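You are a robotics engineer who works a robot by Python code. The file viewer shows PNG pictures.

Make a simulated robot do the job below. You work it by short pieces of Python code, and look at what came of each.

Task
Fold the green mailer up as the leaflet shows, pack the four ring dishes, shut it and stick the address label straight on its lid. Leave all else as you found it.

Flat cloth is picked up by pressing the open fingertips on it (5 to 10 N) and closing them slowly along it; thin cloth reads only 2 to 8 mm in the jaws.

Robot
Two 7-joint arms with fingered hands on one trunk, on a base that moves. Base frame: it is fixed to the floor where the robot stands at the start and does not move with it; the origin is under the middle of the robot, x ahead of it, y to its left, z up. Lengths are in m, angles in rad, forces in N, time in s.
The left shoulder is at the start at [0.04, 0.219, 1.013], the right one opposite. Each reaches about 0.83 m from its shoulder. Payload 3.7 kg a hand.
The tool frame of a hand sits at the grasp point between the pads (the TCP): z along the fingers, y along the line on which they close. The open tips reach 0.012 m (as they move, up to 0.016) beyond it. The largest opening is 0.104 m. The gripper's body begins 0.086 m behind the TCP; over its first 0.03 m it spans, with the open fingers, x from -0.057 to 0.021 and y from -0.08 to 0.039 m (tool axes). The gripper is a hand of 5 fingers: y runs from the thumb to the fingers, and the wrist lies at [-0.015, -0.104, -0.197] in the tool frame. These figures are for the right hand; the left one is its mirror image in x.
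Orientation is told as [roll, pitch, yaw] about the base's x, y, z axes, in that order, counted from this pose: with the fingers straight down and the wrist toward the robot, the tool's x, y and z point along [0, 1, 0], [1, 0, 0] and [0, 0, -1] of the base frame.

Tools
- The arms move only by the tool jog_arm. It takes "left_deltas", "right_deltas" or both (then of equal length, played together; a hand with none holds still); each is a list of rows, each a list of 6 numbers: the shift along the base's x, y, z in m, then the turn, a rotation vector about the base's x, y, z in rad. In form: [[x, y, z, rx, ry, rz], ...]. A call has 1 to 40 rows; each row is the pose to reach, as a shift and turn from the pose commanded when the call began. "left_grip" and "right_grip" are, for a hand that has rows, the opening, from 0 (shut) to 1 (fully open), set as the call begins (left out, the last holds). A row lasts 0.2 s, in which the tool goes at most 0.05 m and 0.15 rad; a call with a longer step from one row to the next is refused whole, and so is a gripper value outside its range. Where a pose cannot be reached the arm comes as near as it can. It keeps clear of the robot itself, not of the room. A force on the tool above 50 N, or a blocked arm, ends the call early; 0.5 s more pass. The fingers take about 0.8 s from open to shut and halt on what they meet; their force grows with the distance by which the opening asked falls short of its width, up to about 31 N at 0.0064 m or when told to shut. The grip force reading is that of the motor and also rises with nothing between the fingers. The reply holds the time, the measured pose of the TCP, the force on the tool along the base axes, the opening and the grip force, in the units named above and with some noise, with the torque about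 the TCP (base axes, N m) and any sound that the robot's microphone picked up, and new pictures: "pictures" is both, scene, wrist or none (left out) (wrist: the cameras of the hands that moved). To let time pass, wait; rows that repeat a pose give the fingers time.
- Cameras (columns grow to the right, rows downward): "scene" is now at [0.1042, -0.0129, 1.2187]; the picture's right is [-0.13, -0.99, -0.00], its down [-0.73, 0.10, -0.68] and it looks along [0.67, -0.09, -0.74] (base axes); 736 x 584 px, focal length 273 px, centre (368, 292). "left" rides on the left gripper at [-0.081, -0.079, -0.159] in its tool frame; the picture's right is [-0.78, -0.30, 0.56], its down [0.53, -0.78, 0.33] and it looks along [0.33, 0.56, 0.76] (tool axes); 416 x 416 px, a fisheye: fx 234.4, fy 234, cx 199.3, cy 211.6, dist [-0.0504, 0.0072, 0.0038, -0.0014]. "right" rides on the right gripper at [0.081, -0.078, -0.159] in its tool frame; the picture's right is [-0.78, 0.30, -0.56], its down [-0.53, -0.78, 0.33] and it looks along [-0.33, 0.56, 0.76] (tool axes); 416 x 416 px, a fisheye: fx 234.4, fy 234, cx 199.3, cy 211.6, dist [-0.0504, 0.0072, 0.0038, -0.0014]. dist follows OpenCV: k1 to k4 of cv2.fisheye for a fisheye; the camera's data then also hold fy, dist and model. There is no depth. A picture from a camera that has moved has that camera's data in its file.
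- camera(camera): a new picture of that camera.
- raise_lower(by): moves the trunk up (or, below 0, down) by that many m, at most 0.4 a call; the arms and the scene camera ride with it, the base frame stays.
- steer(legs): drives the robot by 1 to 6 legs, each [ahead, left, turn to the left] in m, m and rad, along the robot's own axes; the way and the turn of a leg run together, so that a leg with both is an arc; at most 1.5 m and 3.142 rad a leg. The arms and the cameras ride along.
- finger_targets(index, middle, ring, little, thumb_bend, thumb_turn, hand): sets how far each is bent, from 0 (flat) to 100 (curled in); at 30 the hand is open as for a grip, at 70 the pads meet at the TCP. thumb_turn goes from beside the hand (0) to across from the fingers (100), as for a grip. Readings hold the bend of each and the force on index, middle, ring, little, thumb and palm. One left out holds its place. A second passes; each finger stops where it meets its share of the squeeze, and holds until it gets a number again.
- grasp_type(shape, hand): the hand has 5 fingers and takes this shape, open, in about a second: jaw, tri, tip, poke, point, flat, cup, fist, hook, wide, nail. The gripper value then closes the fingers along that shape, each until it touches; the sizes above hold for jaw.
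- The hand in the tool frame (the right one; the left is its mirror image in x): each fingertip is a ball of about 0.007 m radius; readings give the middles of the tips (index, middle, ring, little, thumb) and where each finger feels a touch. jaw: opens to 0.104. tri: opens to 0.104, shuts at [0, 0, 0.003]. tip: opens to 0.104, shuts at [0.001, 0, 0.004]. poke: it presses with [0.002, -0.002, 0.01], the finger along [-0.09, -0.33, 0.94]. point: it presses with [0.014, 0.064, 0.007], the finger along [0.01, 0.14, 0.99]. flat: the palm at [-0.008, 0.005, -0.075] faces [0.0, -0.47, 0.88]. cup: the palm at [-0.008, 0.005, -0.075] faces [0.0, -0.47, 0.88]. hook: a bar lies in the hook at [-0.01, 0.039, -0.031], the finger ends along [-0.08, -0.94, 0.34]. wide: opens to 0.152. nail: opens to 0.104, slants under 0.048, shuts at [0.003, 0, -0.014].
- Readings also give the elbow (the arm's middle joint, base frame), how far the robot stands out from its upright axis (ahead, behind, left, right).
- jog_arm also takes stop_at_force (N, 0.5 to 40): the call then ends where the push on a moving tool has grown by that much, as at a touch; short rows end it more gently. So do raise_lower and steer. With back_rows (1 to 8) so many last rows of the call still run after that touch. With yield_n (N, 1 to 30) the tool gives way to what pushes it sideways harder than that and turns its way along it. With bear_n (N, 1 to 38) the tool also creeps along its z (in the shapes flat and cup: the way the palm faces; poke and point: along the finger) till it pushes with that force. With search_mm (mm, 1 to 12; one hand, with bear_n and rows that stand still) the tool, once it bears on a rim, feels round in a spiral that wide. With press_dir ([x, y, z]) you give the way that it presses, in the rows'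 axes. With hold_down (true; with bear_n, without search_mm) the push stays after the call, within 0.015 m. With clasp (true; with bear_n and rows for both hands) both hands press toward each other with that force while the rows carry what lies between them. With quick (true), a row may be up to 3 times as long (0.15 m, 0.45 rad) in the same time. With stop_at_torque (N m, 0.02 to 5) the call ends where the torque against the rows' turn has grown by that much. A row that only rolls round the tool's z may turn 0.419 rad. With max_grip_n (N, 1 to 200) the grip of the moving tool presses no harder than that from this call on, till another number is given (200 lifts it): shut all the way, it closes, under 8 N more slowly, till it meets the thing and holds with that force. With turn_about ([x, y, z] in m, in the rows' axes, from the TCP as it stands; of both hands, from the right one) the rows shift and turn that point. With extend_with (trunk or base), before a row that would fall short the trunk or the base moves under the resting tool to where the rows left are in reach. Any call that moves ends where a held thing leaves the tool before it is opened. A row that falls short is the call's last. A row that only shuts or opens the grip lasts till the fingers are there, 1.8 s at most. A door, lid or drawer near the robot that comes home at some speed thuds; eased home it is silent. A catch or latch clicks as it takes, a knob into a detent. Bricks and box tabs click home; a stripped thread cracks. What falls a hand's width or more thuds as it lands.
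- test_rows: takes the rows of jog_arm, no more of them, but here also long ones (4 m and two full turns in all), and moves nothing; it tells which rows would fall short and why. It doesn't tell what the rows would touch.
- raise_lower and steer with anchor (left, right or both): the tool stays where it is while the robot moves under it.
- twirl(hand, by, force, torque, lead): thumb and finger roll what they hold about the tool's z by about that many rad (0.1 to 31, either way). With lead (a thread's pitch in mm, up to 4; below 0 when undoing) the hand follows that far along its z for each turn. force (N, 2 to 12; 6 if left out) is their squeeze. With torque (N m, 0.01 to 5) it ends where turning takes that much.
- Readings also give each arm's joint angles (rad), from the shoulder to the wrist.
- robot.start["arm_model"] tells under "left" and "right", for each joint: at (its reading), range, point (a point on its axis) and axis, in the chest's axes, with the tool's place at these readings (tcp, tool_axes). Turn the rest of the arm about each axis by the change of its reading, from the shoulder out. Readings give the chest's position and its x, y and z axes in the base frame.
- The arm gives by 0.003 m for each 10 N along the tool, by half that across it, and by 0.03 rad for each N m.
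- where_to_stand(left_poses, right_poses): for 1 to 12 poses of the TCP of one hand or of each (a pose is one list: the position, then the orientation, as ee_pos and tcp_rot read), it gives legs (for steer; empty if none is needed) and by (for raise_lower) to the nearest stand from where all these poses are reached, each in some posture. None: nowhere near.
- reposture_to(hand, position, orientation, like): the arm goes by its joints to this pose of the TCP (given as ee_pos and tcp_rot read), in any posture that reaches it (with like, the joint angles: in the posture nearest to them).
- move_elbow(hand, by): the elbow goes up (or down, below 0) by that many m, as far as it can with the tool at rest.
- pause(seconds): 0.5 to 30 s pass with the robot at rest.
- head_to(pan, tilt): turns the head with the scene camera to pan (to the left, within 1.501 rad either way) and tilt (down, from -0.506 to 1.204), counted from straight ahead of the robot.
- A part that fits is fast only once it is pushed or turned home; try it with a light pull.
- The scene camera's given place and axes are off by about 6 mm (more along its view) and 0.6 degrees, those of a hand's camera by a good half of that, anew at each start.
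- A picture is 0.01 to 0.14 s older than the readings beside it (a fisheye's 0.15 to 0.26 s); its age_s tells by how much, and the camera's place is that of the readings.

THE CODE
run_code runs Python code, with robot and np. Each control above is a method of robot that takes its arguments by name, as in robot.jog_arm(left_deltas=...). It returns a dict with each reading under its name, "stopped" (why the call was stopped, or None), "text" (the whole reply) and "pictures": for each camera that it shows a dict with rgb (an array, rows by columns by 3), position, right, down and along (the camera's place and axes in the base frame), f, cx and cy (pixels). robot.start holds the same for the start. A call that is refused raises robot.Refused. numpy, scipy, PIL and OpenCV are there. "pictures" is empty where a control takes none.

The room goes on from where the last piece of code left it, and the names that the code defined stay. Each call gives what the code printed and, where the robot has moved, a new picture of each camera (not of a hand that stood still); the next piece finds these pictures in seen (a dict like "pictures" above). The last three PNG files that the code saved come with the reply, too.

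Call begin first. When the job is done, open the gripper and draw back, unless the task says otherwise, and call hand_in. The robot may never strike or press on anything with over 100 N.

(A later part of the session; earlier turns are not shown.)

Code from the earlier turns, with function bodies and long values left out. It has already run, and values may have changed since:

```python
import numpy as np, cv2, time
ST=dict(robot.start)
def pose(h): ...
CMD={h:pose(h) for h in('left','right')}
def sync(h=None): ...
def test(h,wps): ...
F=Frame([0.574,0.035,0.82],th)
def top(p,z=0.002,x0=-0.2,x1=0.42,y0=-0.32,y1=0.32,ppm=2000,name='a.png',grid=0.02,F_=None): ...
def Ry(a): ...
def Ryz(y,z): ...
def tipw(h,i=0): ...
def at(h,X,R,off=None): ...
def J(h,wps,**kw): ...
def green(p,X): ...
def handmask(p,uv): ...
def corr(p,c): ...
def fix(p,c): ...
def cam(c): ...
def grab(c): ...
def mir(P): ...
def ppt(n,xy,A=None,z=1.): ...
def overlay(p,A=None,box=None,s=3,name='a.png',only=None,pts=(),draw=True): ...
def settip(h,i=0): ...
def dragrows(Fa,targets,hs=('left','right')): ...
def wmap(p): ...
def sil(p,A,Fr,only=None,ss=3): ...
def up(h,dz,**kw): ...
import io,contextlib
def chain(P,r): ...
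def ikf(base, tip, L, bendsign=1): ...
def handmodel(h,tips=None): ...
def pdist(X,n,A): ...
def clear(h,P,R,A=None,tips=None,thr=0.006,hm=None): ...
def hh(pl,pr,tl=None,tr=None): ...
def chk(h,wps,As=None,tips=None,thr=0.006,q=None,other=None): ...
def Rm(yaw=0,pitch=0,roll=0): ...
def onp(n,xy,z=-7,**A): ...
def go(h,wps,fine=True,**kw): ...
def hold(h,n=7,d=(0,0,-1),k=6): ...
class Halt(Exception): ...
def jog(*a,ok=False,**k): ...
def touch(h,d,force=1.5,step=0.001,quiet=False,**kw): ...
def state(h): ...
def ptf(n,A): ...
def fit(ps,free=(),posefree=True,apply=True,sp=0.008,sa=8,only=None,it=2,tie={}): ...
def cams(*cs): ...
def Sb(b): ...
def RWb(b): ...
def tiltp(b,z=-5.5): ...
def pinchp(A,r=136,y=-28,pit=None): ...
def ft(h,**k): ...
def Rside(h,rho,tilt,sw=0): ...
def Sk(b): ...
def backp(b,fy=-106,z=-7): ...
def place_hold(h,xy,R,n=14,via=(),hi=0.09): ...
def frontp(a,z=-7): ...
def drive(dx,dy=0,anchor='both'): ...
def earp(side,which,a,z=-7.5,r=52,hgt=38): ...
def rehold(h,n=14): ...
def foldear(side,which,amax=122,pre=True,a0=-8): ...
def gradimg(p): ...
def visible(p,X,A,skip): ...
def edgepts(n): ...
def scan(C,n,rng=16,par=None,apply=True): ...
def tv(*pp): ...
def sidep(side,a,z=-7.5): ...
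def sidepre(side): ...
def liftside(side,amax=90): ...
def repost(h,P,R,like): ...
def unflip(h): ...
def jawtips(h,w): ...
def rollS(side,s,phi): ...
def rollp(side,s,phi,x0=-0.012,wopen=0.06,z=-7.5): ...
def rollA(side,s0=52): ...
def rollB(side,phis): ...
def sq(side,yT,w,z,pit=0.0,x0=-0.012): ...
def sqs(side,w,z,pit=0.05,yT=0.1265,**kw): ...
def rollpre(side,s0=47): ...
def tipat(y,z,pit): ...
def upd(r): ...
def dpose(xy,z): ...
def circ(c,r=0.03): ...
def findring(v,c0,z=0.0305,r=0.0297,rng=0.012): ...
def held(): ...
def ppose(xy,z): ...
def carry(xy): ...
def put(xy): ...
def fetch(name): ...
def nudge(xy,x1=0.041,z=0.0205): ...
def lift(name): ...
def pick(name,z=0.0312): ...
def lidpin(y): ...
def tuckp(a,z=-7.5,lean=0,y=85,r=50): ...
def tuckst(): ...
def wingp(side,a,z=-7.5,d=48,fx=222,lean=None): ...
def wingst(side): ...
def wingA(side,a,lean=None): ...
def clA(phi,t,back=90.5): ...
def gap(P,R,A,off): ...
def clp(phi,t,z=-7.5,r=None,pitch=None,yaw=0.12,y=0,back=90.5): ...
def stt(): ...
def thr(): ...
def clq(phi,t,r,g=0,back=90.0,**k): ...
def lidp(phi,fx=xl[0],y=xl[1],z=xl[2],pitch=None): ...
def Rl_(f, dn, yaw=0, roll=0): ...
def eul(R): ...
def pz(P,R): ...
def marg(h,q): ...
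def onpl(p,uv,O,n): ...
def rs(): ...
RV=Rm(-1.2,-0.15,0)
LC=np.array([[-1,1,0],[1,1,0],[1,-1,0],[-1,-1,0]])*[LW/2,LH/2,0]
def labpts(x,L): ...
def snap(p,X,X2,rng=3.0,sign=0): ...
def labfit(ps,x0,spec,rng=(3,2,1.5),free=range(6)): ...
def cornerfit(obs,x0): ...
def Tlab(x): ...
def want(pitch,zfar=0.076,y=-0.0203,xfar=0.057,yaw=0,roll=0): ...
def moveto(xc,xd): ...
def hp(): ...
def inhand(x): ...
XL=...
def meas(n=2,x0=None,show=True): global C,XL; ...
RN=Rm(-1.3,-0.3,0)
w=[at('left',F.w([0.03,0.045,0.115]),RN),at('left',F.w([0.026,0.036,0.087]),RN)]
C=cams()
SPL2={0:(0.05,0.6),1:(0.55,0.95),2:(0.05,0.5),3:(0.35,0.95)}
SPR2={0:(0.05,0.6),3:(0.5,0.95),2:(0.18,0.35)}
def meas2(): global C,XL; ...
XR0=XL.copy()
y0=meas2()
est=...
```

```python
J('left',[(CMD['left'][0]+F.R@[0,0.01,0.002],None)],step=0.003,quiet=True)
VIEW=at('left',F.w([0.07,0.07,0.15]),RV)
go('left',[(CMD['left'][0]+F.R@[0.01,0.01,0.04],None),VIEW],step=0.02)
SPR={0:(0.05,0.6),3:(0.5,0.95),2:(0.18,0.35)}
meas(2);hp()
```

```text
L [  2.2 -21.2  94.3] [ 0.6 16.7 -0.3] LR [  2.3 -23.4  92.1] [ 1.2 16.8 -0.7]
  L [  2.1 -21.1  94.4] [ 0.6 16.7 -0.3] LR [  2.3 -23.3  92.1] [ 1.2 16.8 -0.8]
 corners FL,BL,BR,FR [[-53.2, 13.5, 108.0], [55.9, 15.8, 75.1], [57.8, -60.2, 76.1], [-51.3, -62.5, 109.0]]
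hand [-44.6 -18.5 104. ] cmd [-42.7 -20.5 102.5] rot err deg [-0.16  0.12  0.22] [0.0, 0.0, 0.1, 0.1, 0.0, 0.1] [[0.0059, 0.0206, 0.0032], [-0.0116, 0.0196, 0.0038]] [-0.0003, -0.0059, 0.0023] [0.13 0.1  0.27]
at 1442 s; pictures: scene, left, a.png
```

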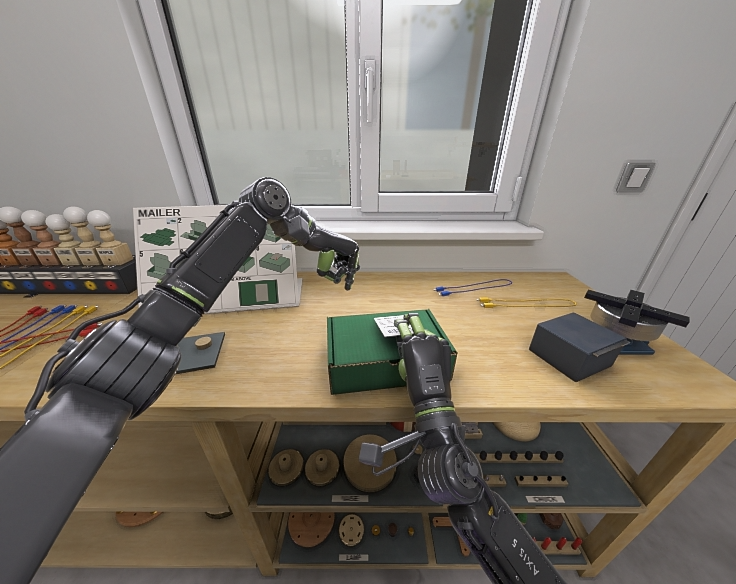

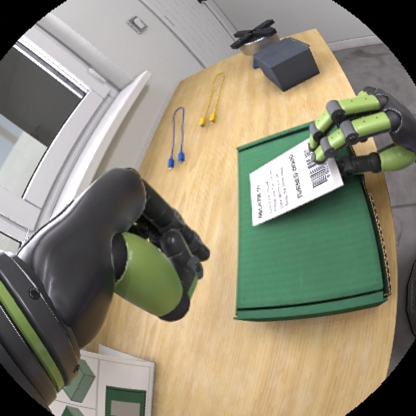

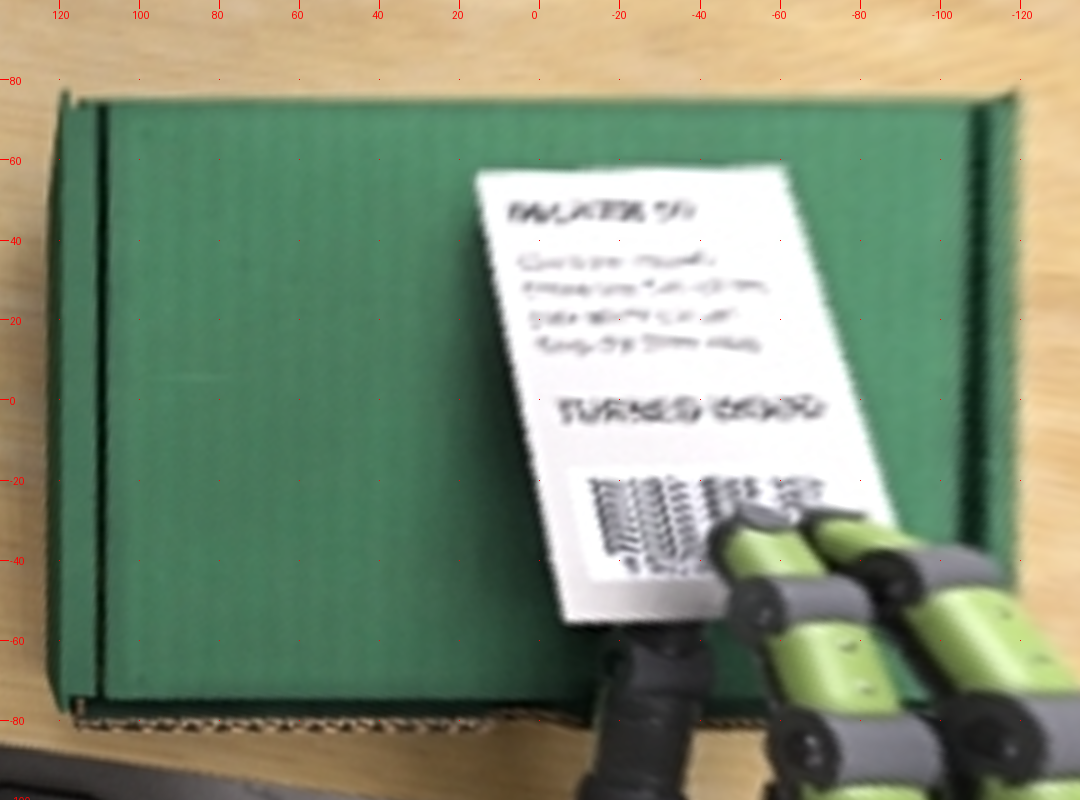

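```python
for i in range(4):
    J('right',[(CMD['right'][0]+F.R@[0,0.001,0],None)],step=0.001,hold=2,quiet=True,stop_at_force=2)
    meas(1);print(np.round(F.l(pose('right')[0])*1000,1))
    if np.degrees(XL[3])<0.6:break
```

```text
L [  2.2 -20.8  94. ] [ 0.1 16.5 -0.5] LR [  2.4 -22.7  91.8] [ 0.4 16.2 -0.8]
 corners FL,BL,BR,FR [[-52.8, 14.9, 107.2], [56.7, 15.7, 75.4], [57.6, -60.2, 76.4], [-51.9, -61.1, 108.1]]
[-45.1 -15.9 104.7]
at 1443 s; pictures: scene, a.png
```

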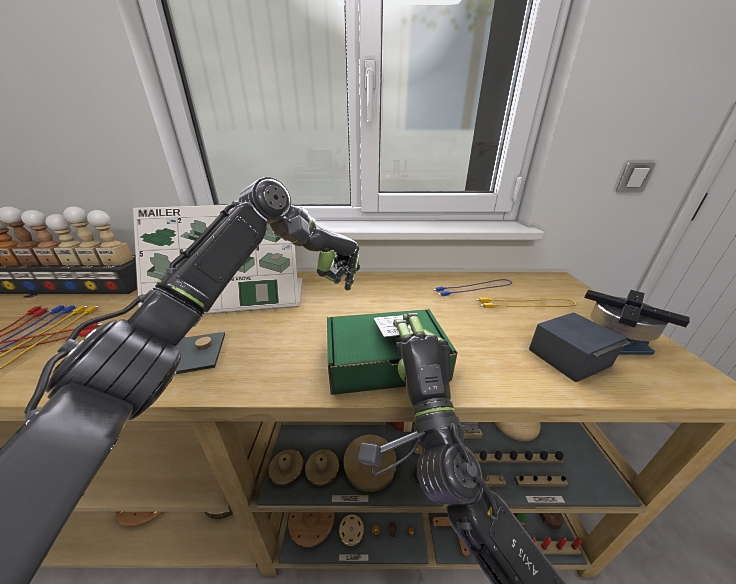

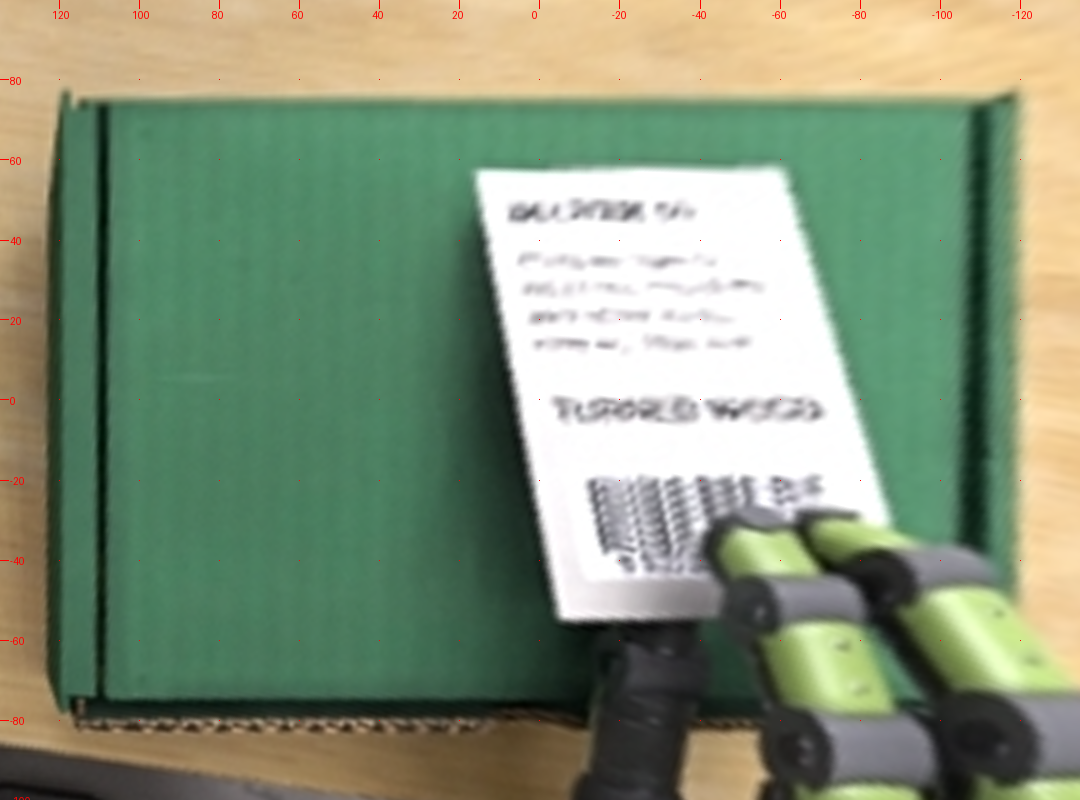

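```python
XLgood=XL.copy()
settip('left')
RN=Rm(-1.3,-0.25,0)
w=[at('left',F.w([0.048,-0.0225,0.11]),RN),at('left',F.w([0.048,-0.0225,0.091]),RN)]
chk('left',w,thr=0.02,other=pose('right'))
go('left',w[:1],step=0.02,fine=False);go('left',w[1:],step=0.004,stop_at_force=2)
state('left')
J('left',[(None,None)],hold=12,bear_n=2,press_dir=[0,0,-1.],hold_down=True,quiet=True);state('left')
THB=np.array(ST['right_fingertips'][4]);P,R=CMD['right'];X0=F.l(P+R@THB);print(np.round(X0*1000,1),np.round(F.l(tipw('right',4))*1000,1),np.round(F.R.T@R[:,2],3))
def thp(dx,dz,dd):
    Rn=F.R@Ry(np.radians(dd))@F.R.T@R;return at('right',F.w(X0+[dx,0,dz]),Rn,THB)
tw=[thp(-0.0015,-0.003,6),thp(-0.003,-0.008,12),thp(-0.005,-0.0125,17),thp(-0.015,-0.0125,17),thp(-0.025,-0.012,17),thp(-0.06,0.0,17)]
chk('right',tw,thr=0.012,other=pose('left'));test('right',tw)
C=cams();overlay(C[1],s=2.5,name='a.png',draw=False,pts=labpts(XL,LC))
```

```text
0 ok [ 1.4  0.1 -0.9  0.9  1.4 -1.2 -0.5] {} (0.064, 'thumb', 'index')
1 ok [ 1.4  0.1 -0.9  0.9  1.4 -1.2 -0.5] {'index/lid': 8} (0.062, 'thumb', 'index')
left tip [ 49.  -21.5  91.8] F [ 0.28 -0.11 -0.3 ] [0.1, 0.0, 0.1, 0.1, 0.2, 0.1] []
left tip [ 48.3 -21.4  86.5] F [ 0.29 -0.16  1.1 ] [3.5, 0.1, 0.1, 0.0, 0.0, 0.0] [[-0.0044, 0.0039, 0.0116]]
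[-41.5 -19.5  96.3] [-44.2 -16.2  98.6] [ 0.984  0.02  -0.176]
0 ok [ 0.3  0.3 -0.6  2.1 -0.9 -0.7  1.1] {'thumb/front': 2, 'thumb/lid': 3, 'thumb/tuck': 3} (0.06, 'thumb', 'index')
1 ok [ 0.4  0.3 -0.6  2.2 -0.7 -0.8  1. ] {'thumb/front': 1, 'thumb/lid': 1, 'thumb/tuck': 1} (0.06, 'thumb', 'index')
2 ok [ 0.4  0.3 -0.7  2.2 -0.6 -0.9  0.9] {'thumb/front': -1, 'thumb/lid': -2, 'thumb/tuck': -1} (0.06, 'thumb', 'index')
3 ok [ 0.4  0.3 -0.7  2.2 -0.6 -0.9  0.9] {'thumb/front': -2, 'thumb/lid': 0, 'thumb/tuck': 0} (0.07, 'thumb', 'index')
4 ok [ 0.4  0.3 -0.7  2.3 -0.6 -0.9  0.9] {'thumb/front': 1, 'thumb/lid': 1, 'thumb/tuck': 1} (0.079, 'thumb', 'index')
5 ok [ 0.3  0.3 -0.7  2.4 -0.6 -1.   0.8] {} (0.09, 'cam', 'index')
every row is in reach
right fingertips at the last pose, as now bent (base frame): [[0.376, 0.012, 0.939], [0.382, -0.004, 0.938], [0.32, -0.044, 0.948], [0.318, -0.056, 0.949], [0.366, 0.003, 0.916]]
at 1451 s; pictures: scene, left, a.png
```

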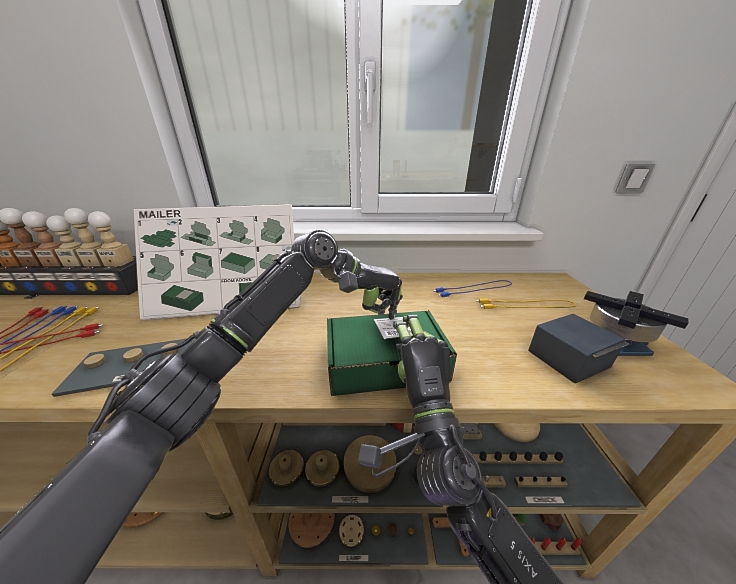

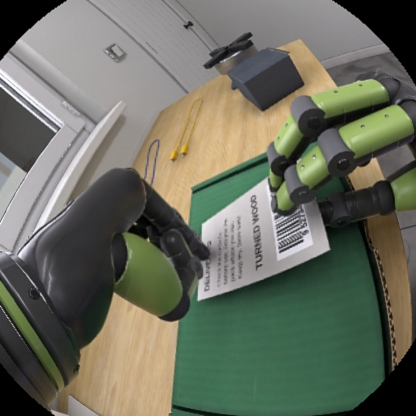

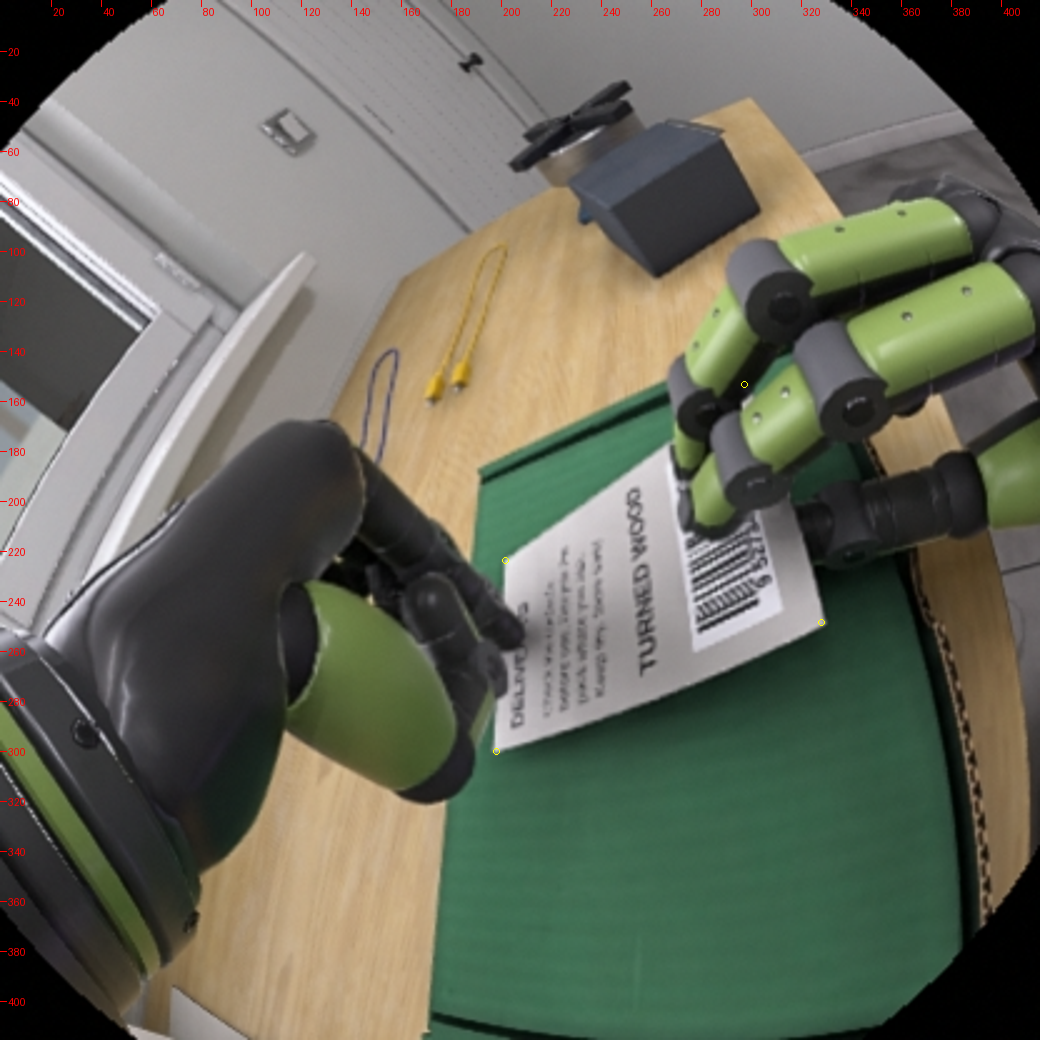

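```python
tw=[thp(-0.0015,-0.002,6),thp(-0.003,-0.006,12),thp(-0.005,-0.010,18)]
r=J('right',tw,step=0.001,astep=0.02,hold=2,quiet=True,stop_at_force=2,ok=True);stt();state('left')
SPL3={0:(0.05,0.95),1:(0.03,0.3),2:(0.05,0.4),3:(0.6,0.95)}
C=cams();XL=labfit([C[1]],want(10,y=-0.0224,zfar=0.076),[SPL3],rng=(6,4,3,2,1.5))
overlay(C[1],s=2.5,name='a.png',draw=False,pts=labpts(XL,LC))
```

```text
thumb [-48.2 -17.2  88.9] idx [-34.9 -12.  112.1] F [ 0.12  0.26 -0.3 ] [0.0, 0.0, 0.0, 0.0, 0.1, 0.0] [60.0, 60.0, 100.0, 100.0, 73.0, 100.0]
left tip [ 47.8 -23.3  84.9] F [0.24 0.5  2.41] [2.5, 0.0, 0.0, 0.0, 0.0, 0.1] [[-0.0043, 0.0054, 0.0112]]
label centre [ -0.3 -22.   86.8] yaw,pitch,roll [ 0.28 10.53 -0.4 ] rms 0.18 55
 corners FL,BL,BR,FR [[-56.6, 15.7, 96.9], [55.5, 16.2, 76.1], [56.0, -59.8, 76.6], [-56.1, -60.3, 97.4]]
at 1456 s; pictures: scene, right, a.png
```

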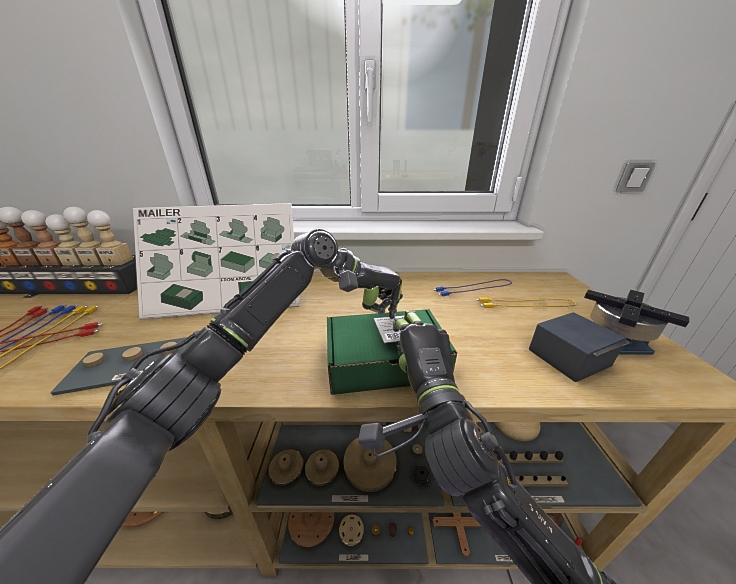

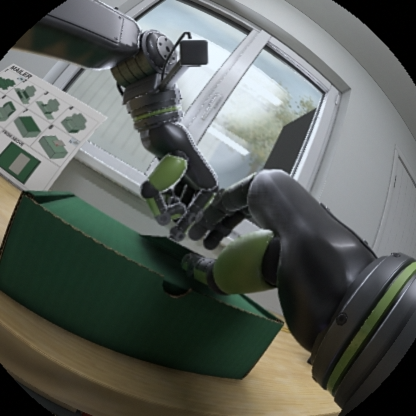

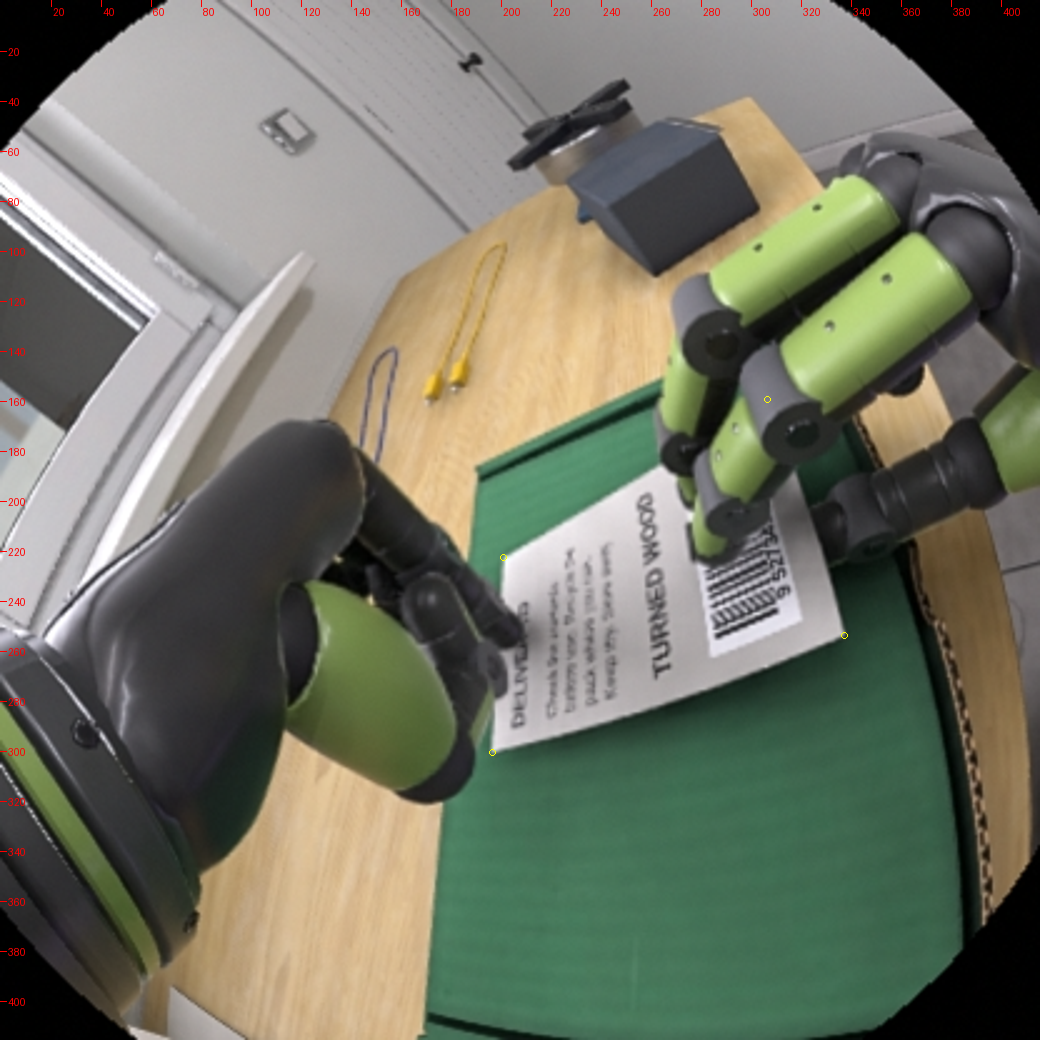

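```python
r=J('right',[thp(-0.010,-0.0115,18),thp(-0.022,-0.0115,18),thp(-0.027,-0.011,18)],step=0.001,hold=2,quiet=True,stop_at_force=2.5,ok=True);stt();state('left')
C=cams();XL=labfit([C[1]],want(0,y=-0.022,zfar=0.076,xfar=0.0565),[{0:(0.05,0.95),1:(0.03,0.3),2:(0.05,0.4),3:(0.6,0.95)}],rng=(6,4,3,2,1.5))
overlay(C[1],s=2.5,name='a.png',draw=False,pts=labpts(XL,LC))
overlay(C[2],box=(60,180,300,340),s=4.5,name='b.png',draw=False)
```

```text
thumb [-69.3 -17.8  85.7] idx [-56.  -12.6 108.9] F [-0.24  0.33  0.1 ] [0.0, 0.0, 0.0, 0.0, 0.1, 0.0] [60.0, 60.0, 100.0, 100.0, 73.0, 100.0]
left tip [ 48.1 -21.6  83.4] F [-0.2  -0.41  2.25] [2.5, 0.0, 0.0, 0.0, 0.1, 0.0] [[-0.0035, 0.0043, 0.0101]]
label centre [ -1.4 -23.3  75.9] yaw,pitch,roll [ 0.25 -1.57 -0.3 ] rms 0.19 54
 corners FL,BL,BR,FR [[-58.6, 14.5, 74.1], [55.4, 15.0, 77.2], [55.7, -61.0, 77.6], [-58.2, -61.5, 74.5]]
at 1461 s; pictures: scene, right, a.png, b.png
```

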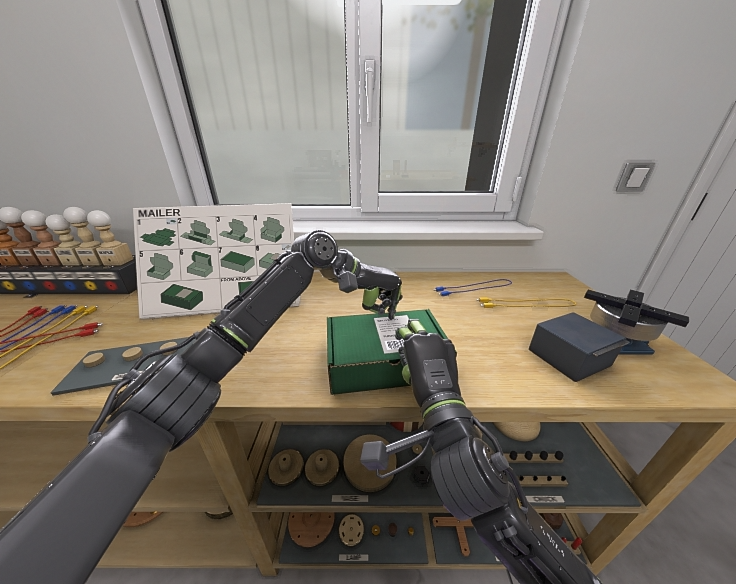

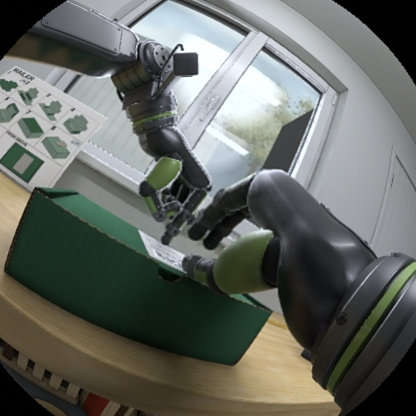

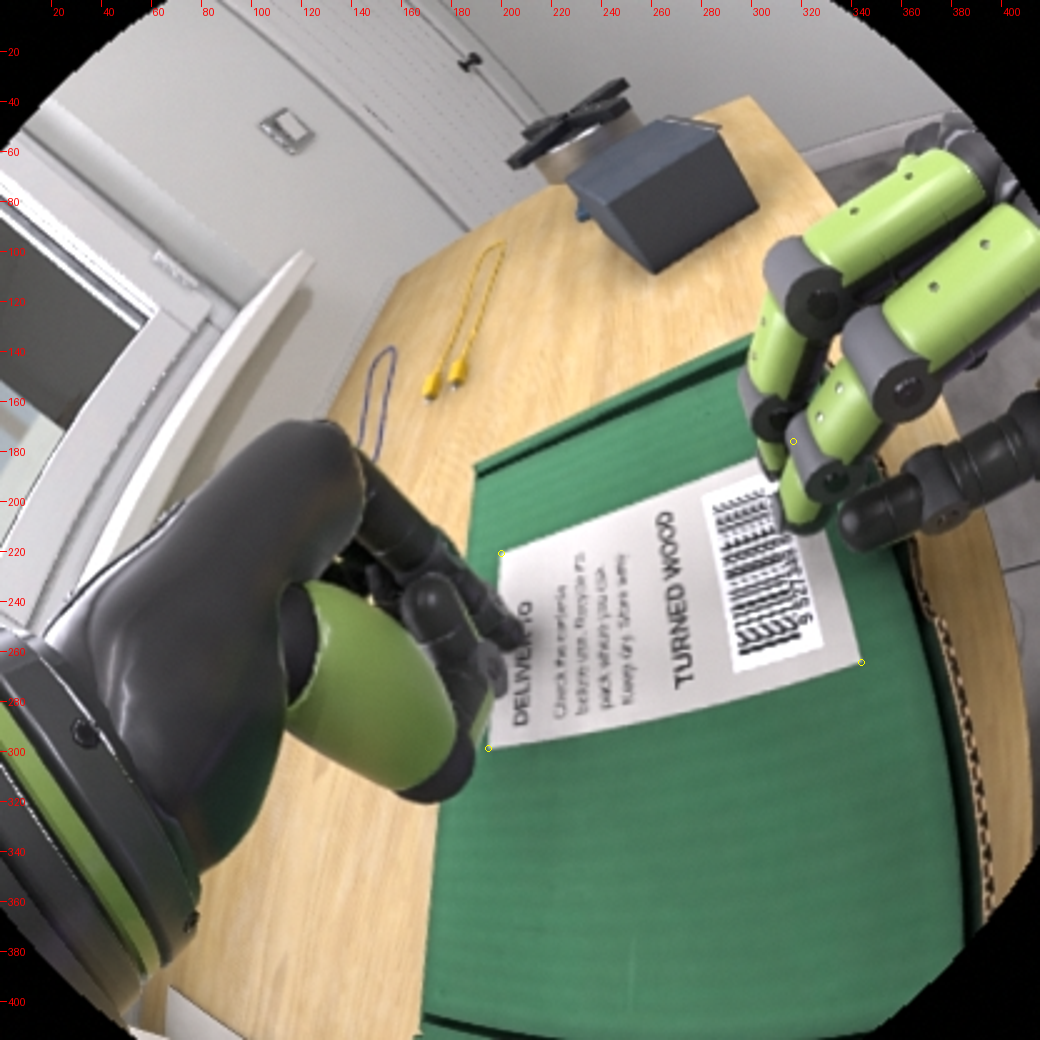

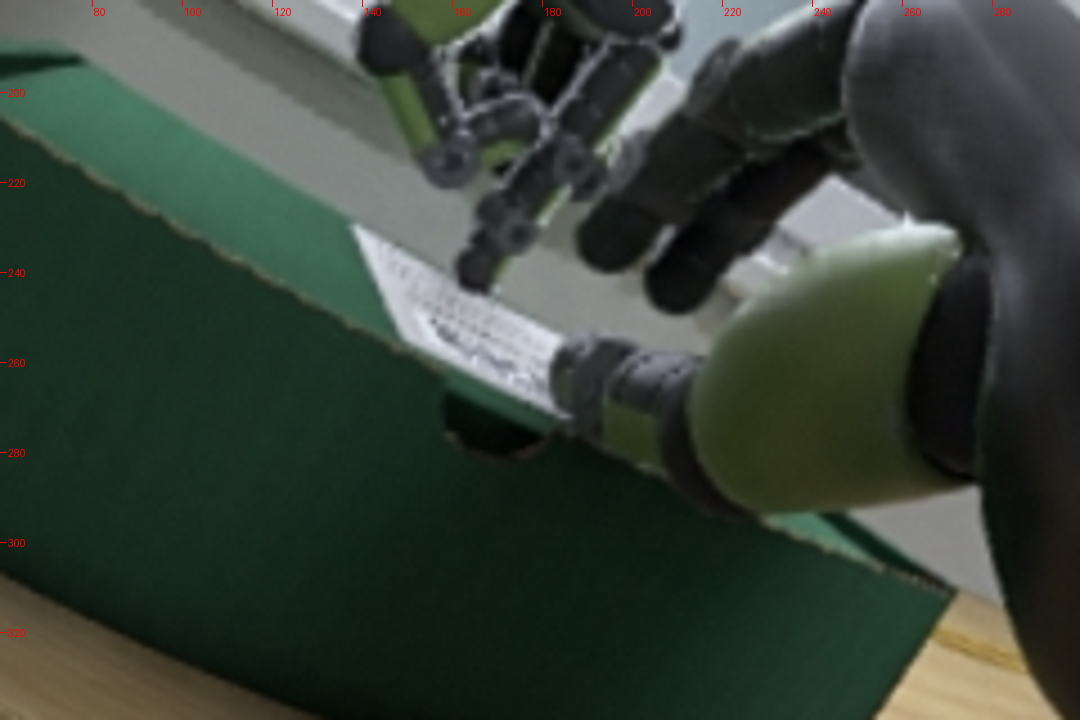

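```python
J('right',[thp(-0.045,0.0,18),(thp(-0.06,0.03,14)[0]+F.R@[0,-0.06,0],thp(-0.06,0.03,14)[1])],step=0.01,quiet=True)
sync('left');up('left',0.008,step=0.002)
VIEW2=at('left',F.w([0.09,0.02,0.15]),Rm(-1.2,-0.05,0))
chk('left',[VIEW2],other=pose('right'),thr=0.03)
go('left',[(CMD['left'][0]+[0,0,0.04],None),VIEW2],step=0.02)
C=cams()
SPA={0:(0.05,0.95),1:(0.05,0.95),2:(0.05,0.95),3:(0.05,0.95)}
XL=labfit([C[1]],XL,[SPA],rng=(4,3,2,1.5))
top(C[1],0.0755,-0.1,0.1,-0.135,0.135,4000,'a.png',F_=F);
```

```text
0 IKERR 0.004 [ 1.8 -0.1 -0.9  0.1  1.4 -1.4 -0.8] {} (0.185, 'index', 'index')
STOP  ['left hand out of reach, approached as far as the arm can: row 1 (row 1: joint 4 at its end (1 is at the shoulder); short by 0.004 m and 0.0 rad)']
Traceback (most recent call last):
  File "code169", line 6, in <module>
    go('left',[(CMD['left'][0]+[0,0,0.04],None),VIEW2],step=0.02)
    ~~^^^^^^^^^^^^^^^^^^^^^^^^^^^^^^^^^^^^^^^^^^^^^^^^^^^^^^^^^^^
  File "code27", line 17, in go
    sync(h);r=J(h,[end],quiet=True,hold=1)
              ~^^^^^^^^^^^^^^^^^^^^^^^^^^^
  File "code16", line 15, in J
    return jog(**{'L' if h=='left' else 'R':wps},**({('lg' if h=='left' else 'rg'):g} if g is not None else {}),**kw)
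  File "code29", line 8, in jog
    if short or (r['stopped'] and not ok): raise Halt(r['stopped'] or 'short')
                                           ^^^^^^^^^^^^^^^^^^^^^^^^^^^^^^^^^^^
Halt: short
at 1469 s; pictures: scene, right, left
```

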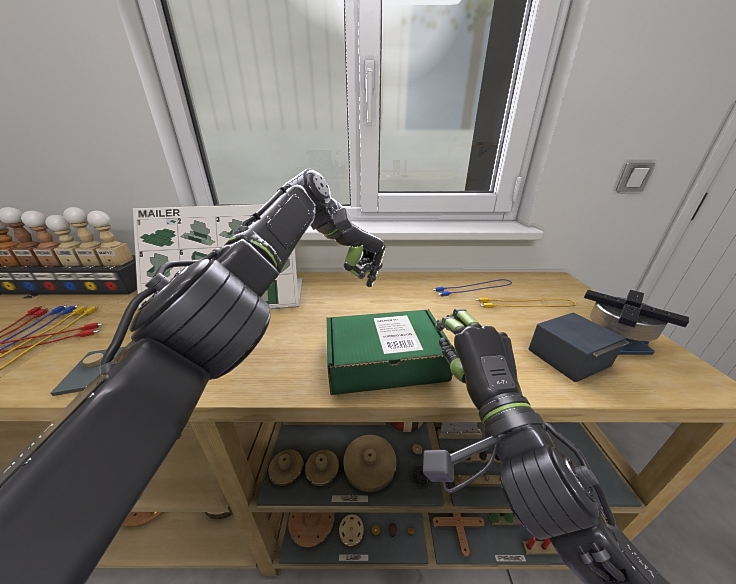

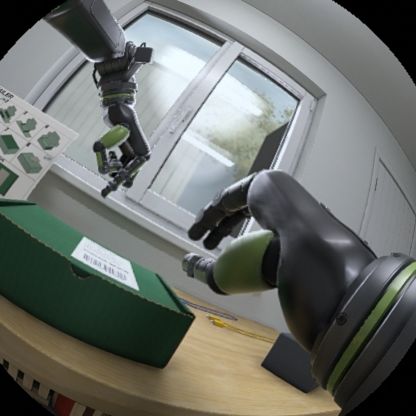

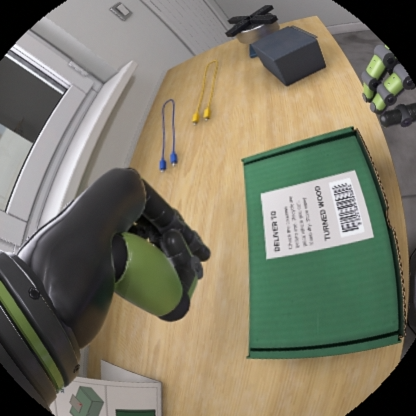

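```python
sync();C=cams()
SPA={0:(0.05,0.95),1:(0.05,0.95),2:(0.05,0.95),3:(0.05,0.95)}
XL=labfit([C[1]],XL,[SPA],rng=(4,3,2,1.5))
top(C[1],0.0755,-0.1,0.1,-0.135,0.135,4000,'a.png',F_=F);
```

```text
label centre [ -1.6 -23.5  75.5] yaw,pitch,roll [ 0.55 -2.37 -0.4 ] rms 0.12 56
 corners FL,BL,BR,FR [[-58.9, 14.0, 72.9], [55.0, 15.0, 77.6], [55.7, -60.9, 78.1], [-58.2, -62.0, 73.4]]
at 1470 s; pictures: scene, a.png
```

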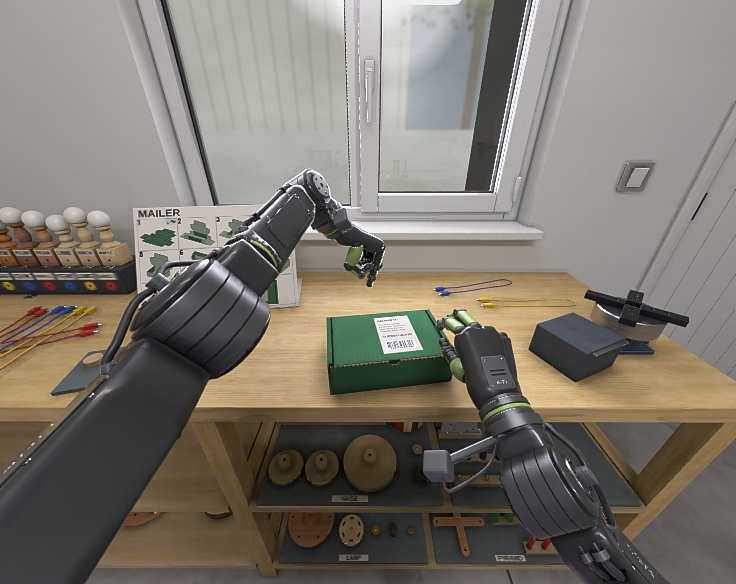

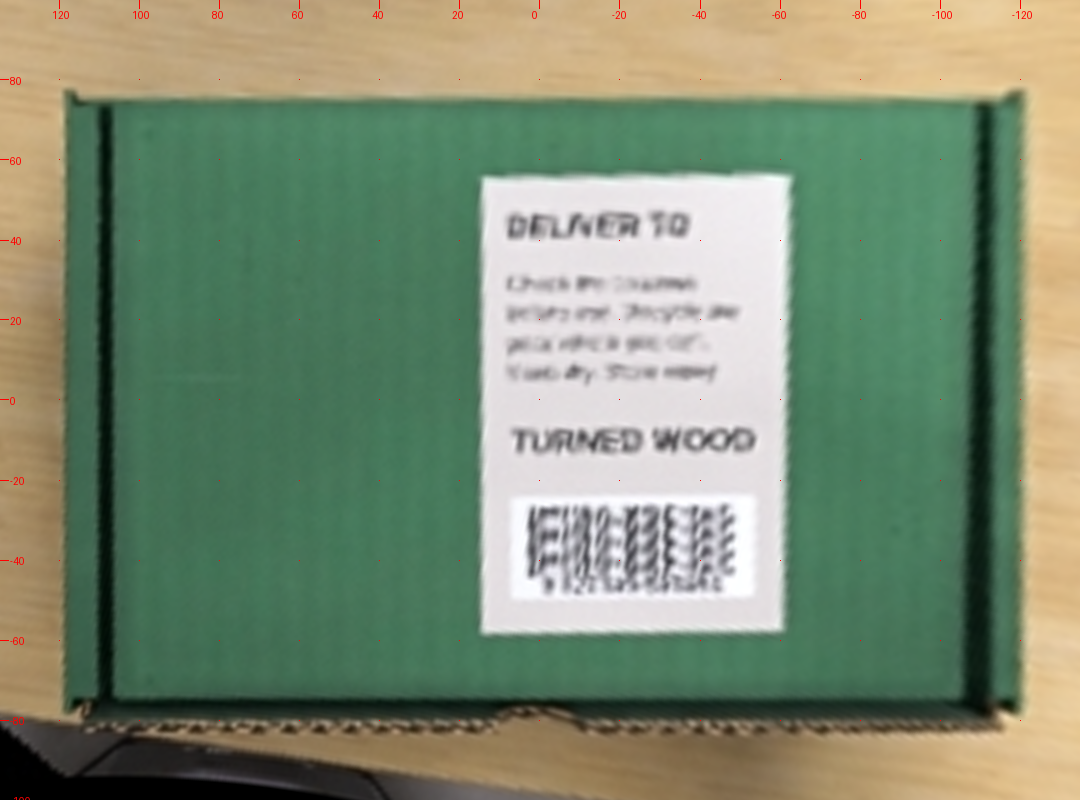

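```python
RN=Rm(-1.3,-0.25,0);settip('left')
def dab(x,y,n=8,k=8):
    zt=0.0755+0.033*x+0.0075
    go('left',[(CMD['left'][0]*[1,1,0]+[0,0,max(CMD['left'][0][2],F.w([0,0,0.092])[2])],None),at('left',F.w([x,y,zt+0.010]),RN),at('left',F.w([x,y,zt+0.003]),RN)],fine=False,step=0.015)
    J('left',[(None,None)],hold=k,bear_n=n,press_dir=[0,0,-1.],quiet=True);state('left')
    sync('left');up('left',0.012,step=0.006)
go('left',[at('left',F.w([0.03,-0.01,0.13]),RN)],fine=False,step=0.02)
chk('left',[at('left',F.w([x,y,0.083]),RN) for x,y in((-0.048,-0.052),(0.046,-0.052),(-0.048,0.006))],other=pose('right'),thr=0.0)
dab(-0.001,-0.023,k=14)
C=cams('left');labfit(C,XL,[SPL3],rng=(4,3,2,1.5));
```

```text
0 ok [ 1.4  0.2 -1.   1.4  1.3 -1.1 -0.1] {} (0.026, 'index', 'index')
1 ok [ 1.5  0.1 -1.   0.8  1.5 -1.1 -0.5] {} (0.099, 'cam', 'index')
2 ok [ 1.3  0.4 -1.   1.5  1.4 -1.2 -0.1] {} (0.066, 'index', 'index')
left tip [ -2.8 -21.3  80.9] F [-0.05  0.53  6.46] [8.4, 0.0, 0.1, 0.0, 0.0, 0.0] [[-0.0049, 0.0041, 0.0106]]
label centre [ -1.2 -24.1  74.8] yaw,pitch,roll [ 0.4  -1.75 -1.16] rms 0.13 30
 corners FL,BL,BR,FR [[-58.4, 13.5, 72.3], [55.5, 14.3, 75.7], [56.0, -61.7, 77.3], [-57.9, -62.5, 73.8]]
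at 1477 s; pictures: scene, left
```

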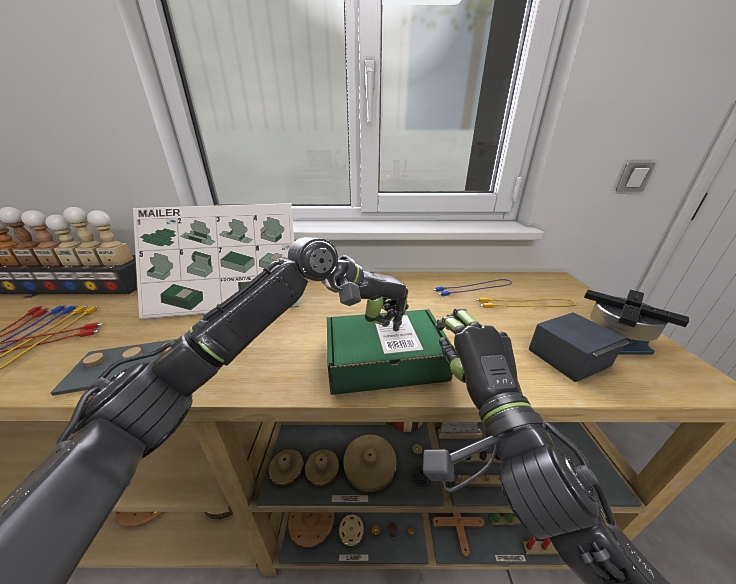

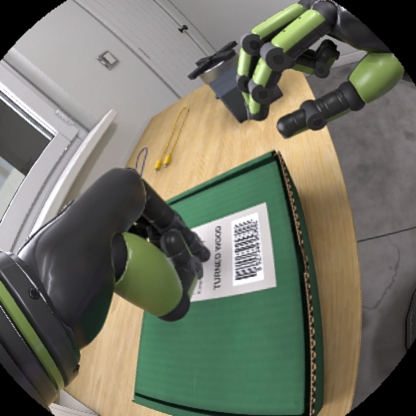

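```python
P,R=CMD['right'];J('right',[(P+F.R@[0.0,-0.08,0.01],R)],step=0.015,quiet=True)
for x,y in [(0.046,0.005),(0.046,-0.023),(0.046,-0.051),(0.016,-0.051),(-0.018,-0.051),(-0.048,-0.051),(-0.048,-0.023),(-0.048,0.005),(-0.018,0.005),(0.016,0.005),(0.022,-0.023),(-0.025,-0.023)]:
    dab(x,y,n=9,k=9)
go('left',[(CMD['left'][0]+[0,0,0.03],None),at('left',F.w([0.075,0.04,0.15]),Rm(-1.2,-0.12,0))],step=0.02,fine=False)
C=cams();XL=labfit([C[1]],XL,[SPA],rng=(4,3,2,1.5))
top(C[1],0.0755,-0.1,0.1,-0.135,0.135,4000,'a.png',F_=F);
```

```text
left tip [47.   7.3 83.9] F [0.1  0.66 7.84] [9.0, 0.1, 0.1, 0.0, 0.0, 0.0] [[-0.0053, 0.0039, 0.0105]]
left tip [ 46.6 -24.7  83.4] F [0.73 0.89 8.  ] [8.8, 0.1, 0.1, 0.1, 0.0, 0.1] [[-0.005, 0.0042, 0.0111]]
left tip [ 46.4 -50.9  84.3] F [0.35 1.67 8.28] [9.6, 0.0, 0.0, 0.0, 0.0, 0.0] [[-0.0053, 0.0043, 0.0103]]
left tip [ 15.8 -49.1  83.2] F [0.65 0.71 7.9 ] [9.0, 0.0, 0.0, 0.0, 0.0, 0.0] [[-0.0041, 0.0038, 0.0113]]
left tip [-17.5 -51.3  79.7] F [-0.31 -0.69  8.14] [9.0, 0.0, 0.0, 0.0, 0.0, 0.0] [[-0.0049, 0.0041, 0.0105]]
left tip [-46.9 -49.7  80.5] F [-0.41  0.98  8.34] [8.1, 0.0, 0.0, 0.0, 0.0, 0.0] [[-0.0047, 0.0045, 0.0108]]
left tip [-49.2 -20.6  79.6] F [-0.82  1.35  8.13] [9.4, 0.0, 0.0, 0.1, 0.0, 0.0] [[-0.0045, 0.0038, 0.0111]]
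left tip [-45.8   4.6  81.2] F [0.33 0.43 8.09] [9.5, 0.1, 0.0, 0.0, 0.1, 0.0] [[-0.0043, 0.0034, 0.0113]]
left tip [-17.8   4.   82.5] F [-0.21  0.42  8.48] [7.8, 0.0, 0.1, 0.0, 0.0, 0.1] [[-0.0048, 0.0028, 0.0109]]
left tip [15.6  6.3 82.7] F [-0.68  0.42  8.63] [9.1, 0.0, 0.0, 0.1, 0.0, 0.1] [[-0.0049, 0.003, 0.0101]]
left tip [ 22.4 -23.1  82.4] F [0.4  0.34 8.13] [8.9, 0.0, 0.0, 0.0, 0.0, 0.1] [[-0.005, 0.0039, 0.0111]]
left tip [-24.8 -22.3  82.3] F [0.64 0.17 8.22] [9.5, 0.1, 0.0, 0.0, 0.1, 0.0] [[-0.0055, 0.0009, 0.0094]]
label centre [ -1.  -23.   76.1] yaw,pitch,roll [ 0.45 -2.09 -0.15] rms 0.12 56
 corners FL,BL,BR,FR [[-58.3, 14.6, 73.9], [55.6, 15.5, 78.1], [56.2, -60.5, 78.3], [-57.7, -61.4, 74.1]]
at 1536 s; pictures: scene, right, left, a.png
```

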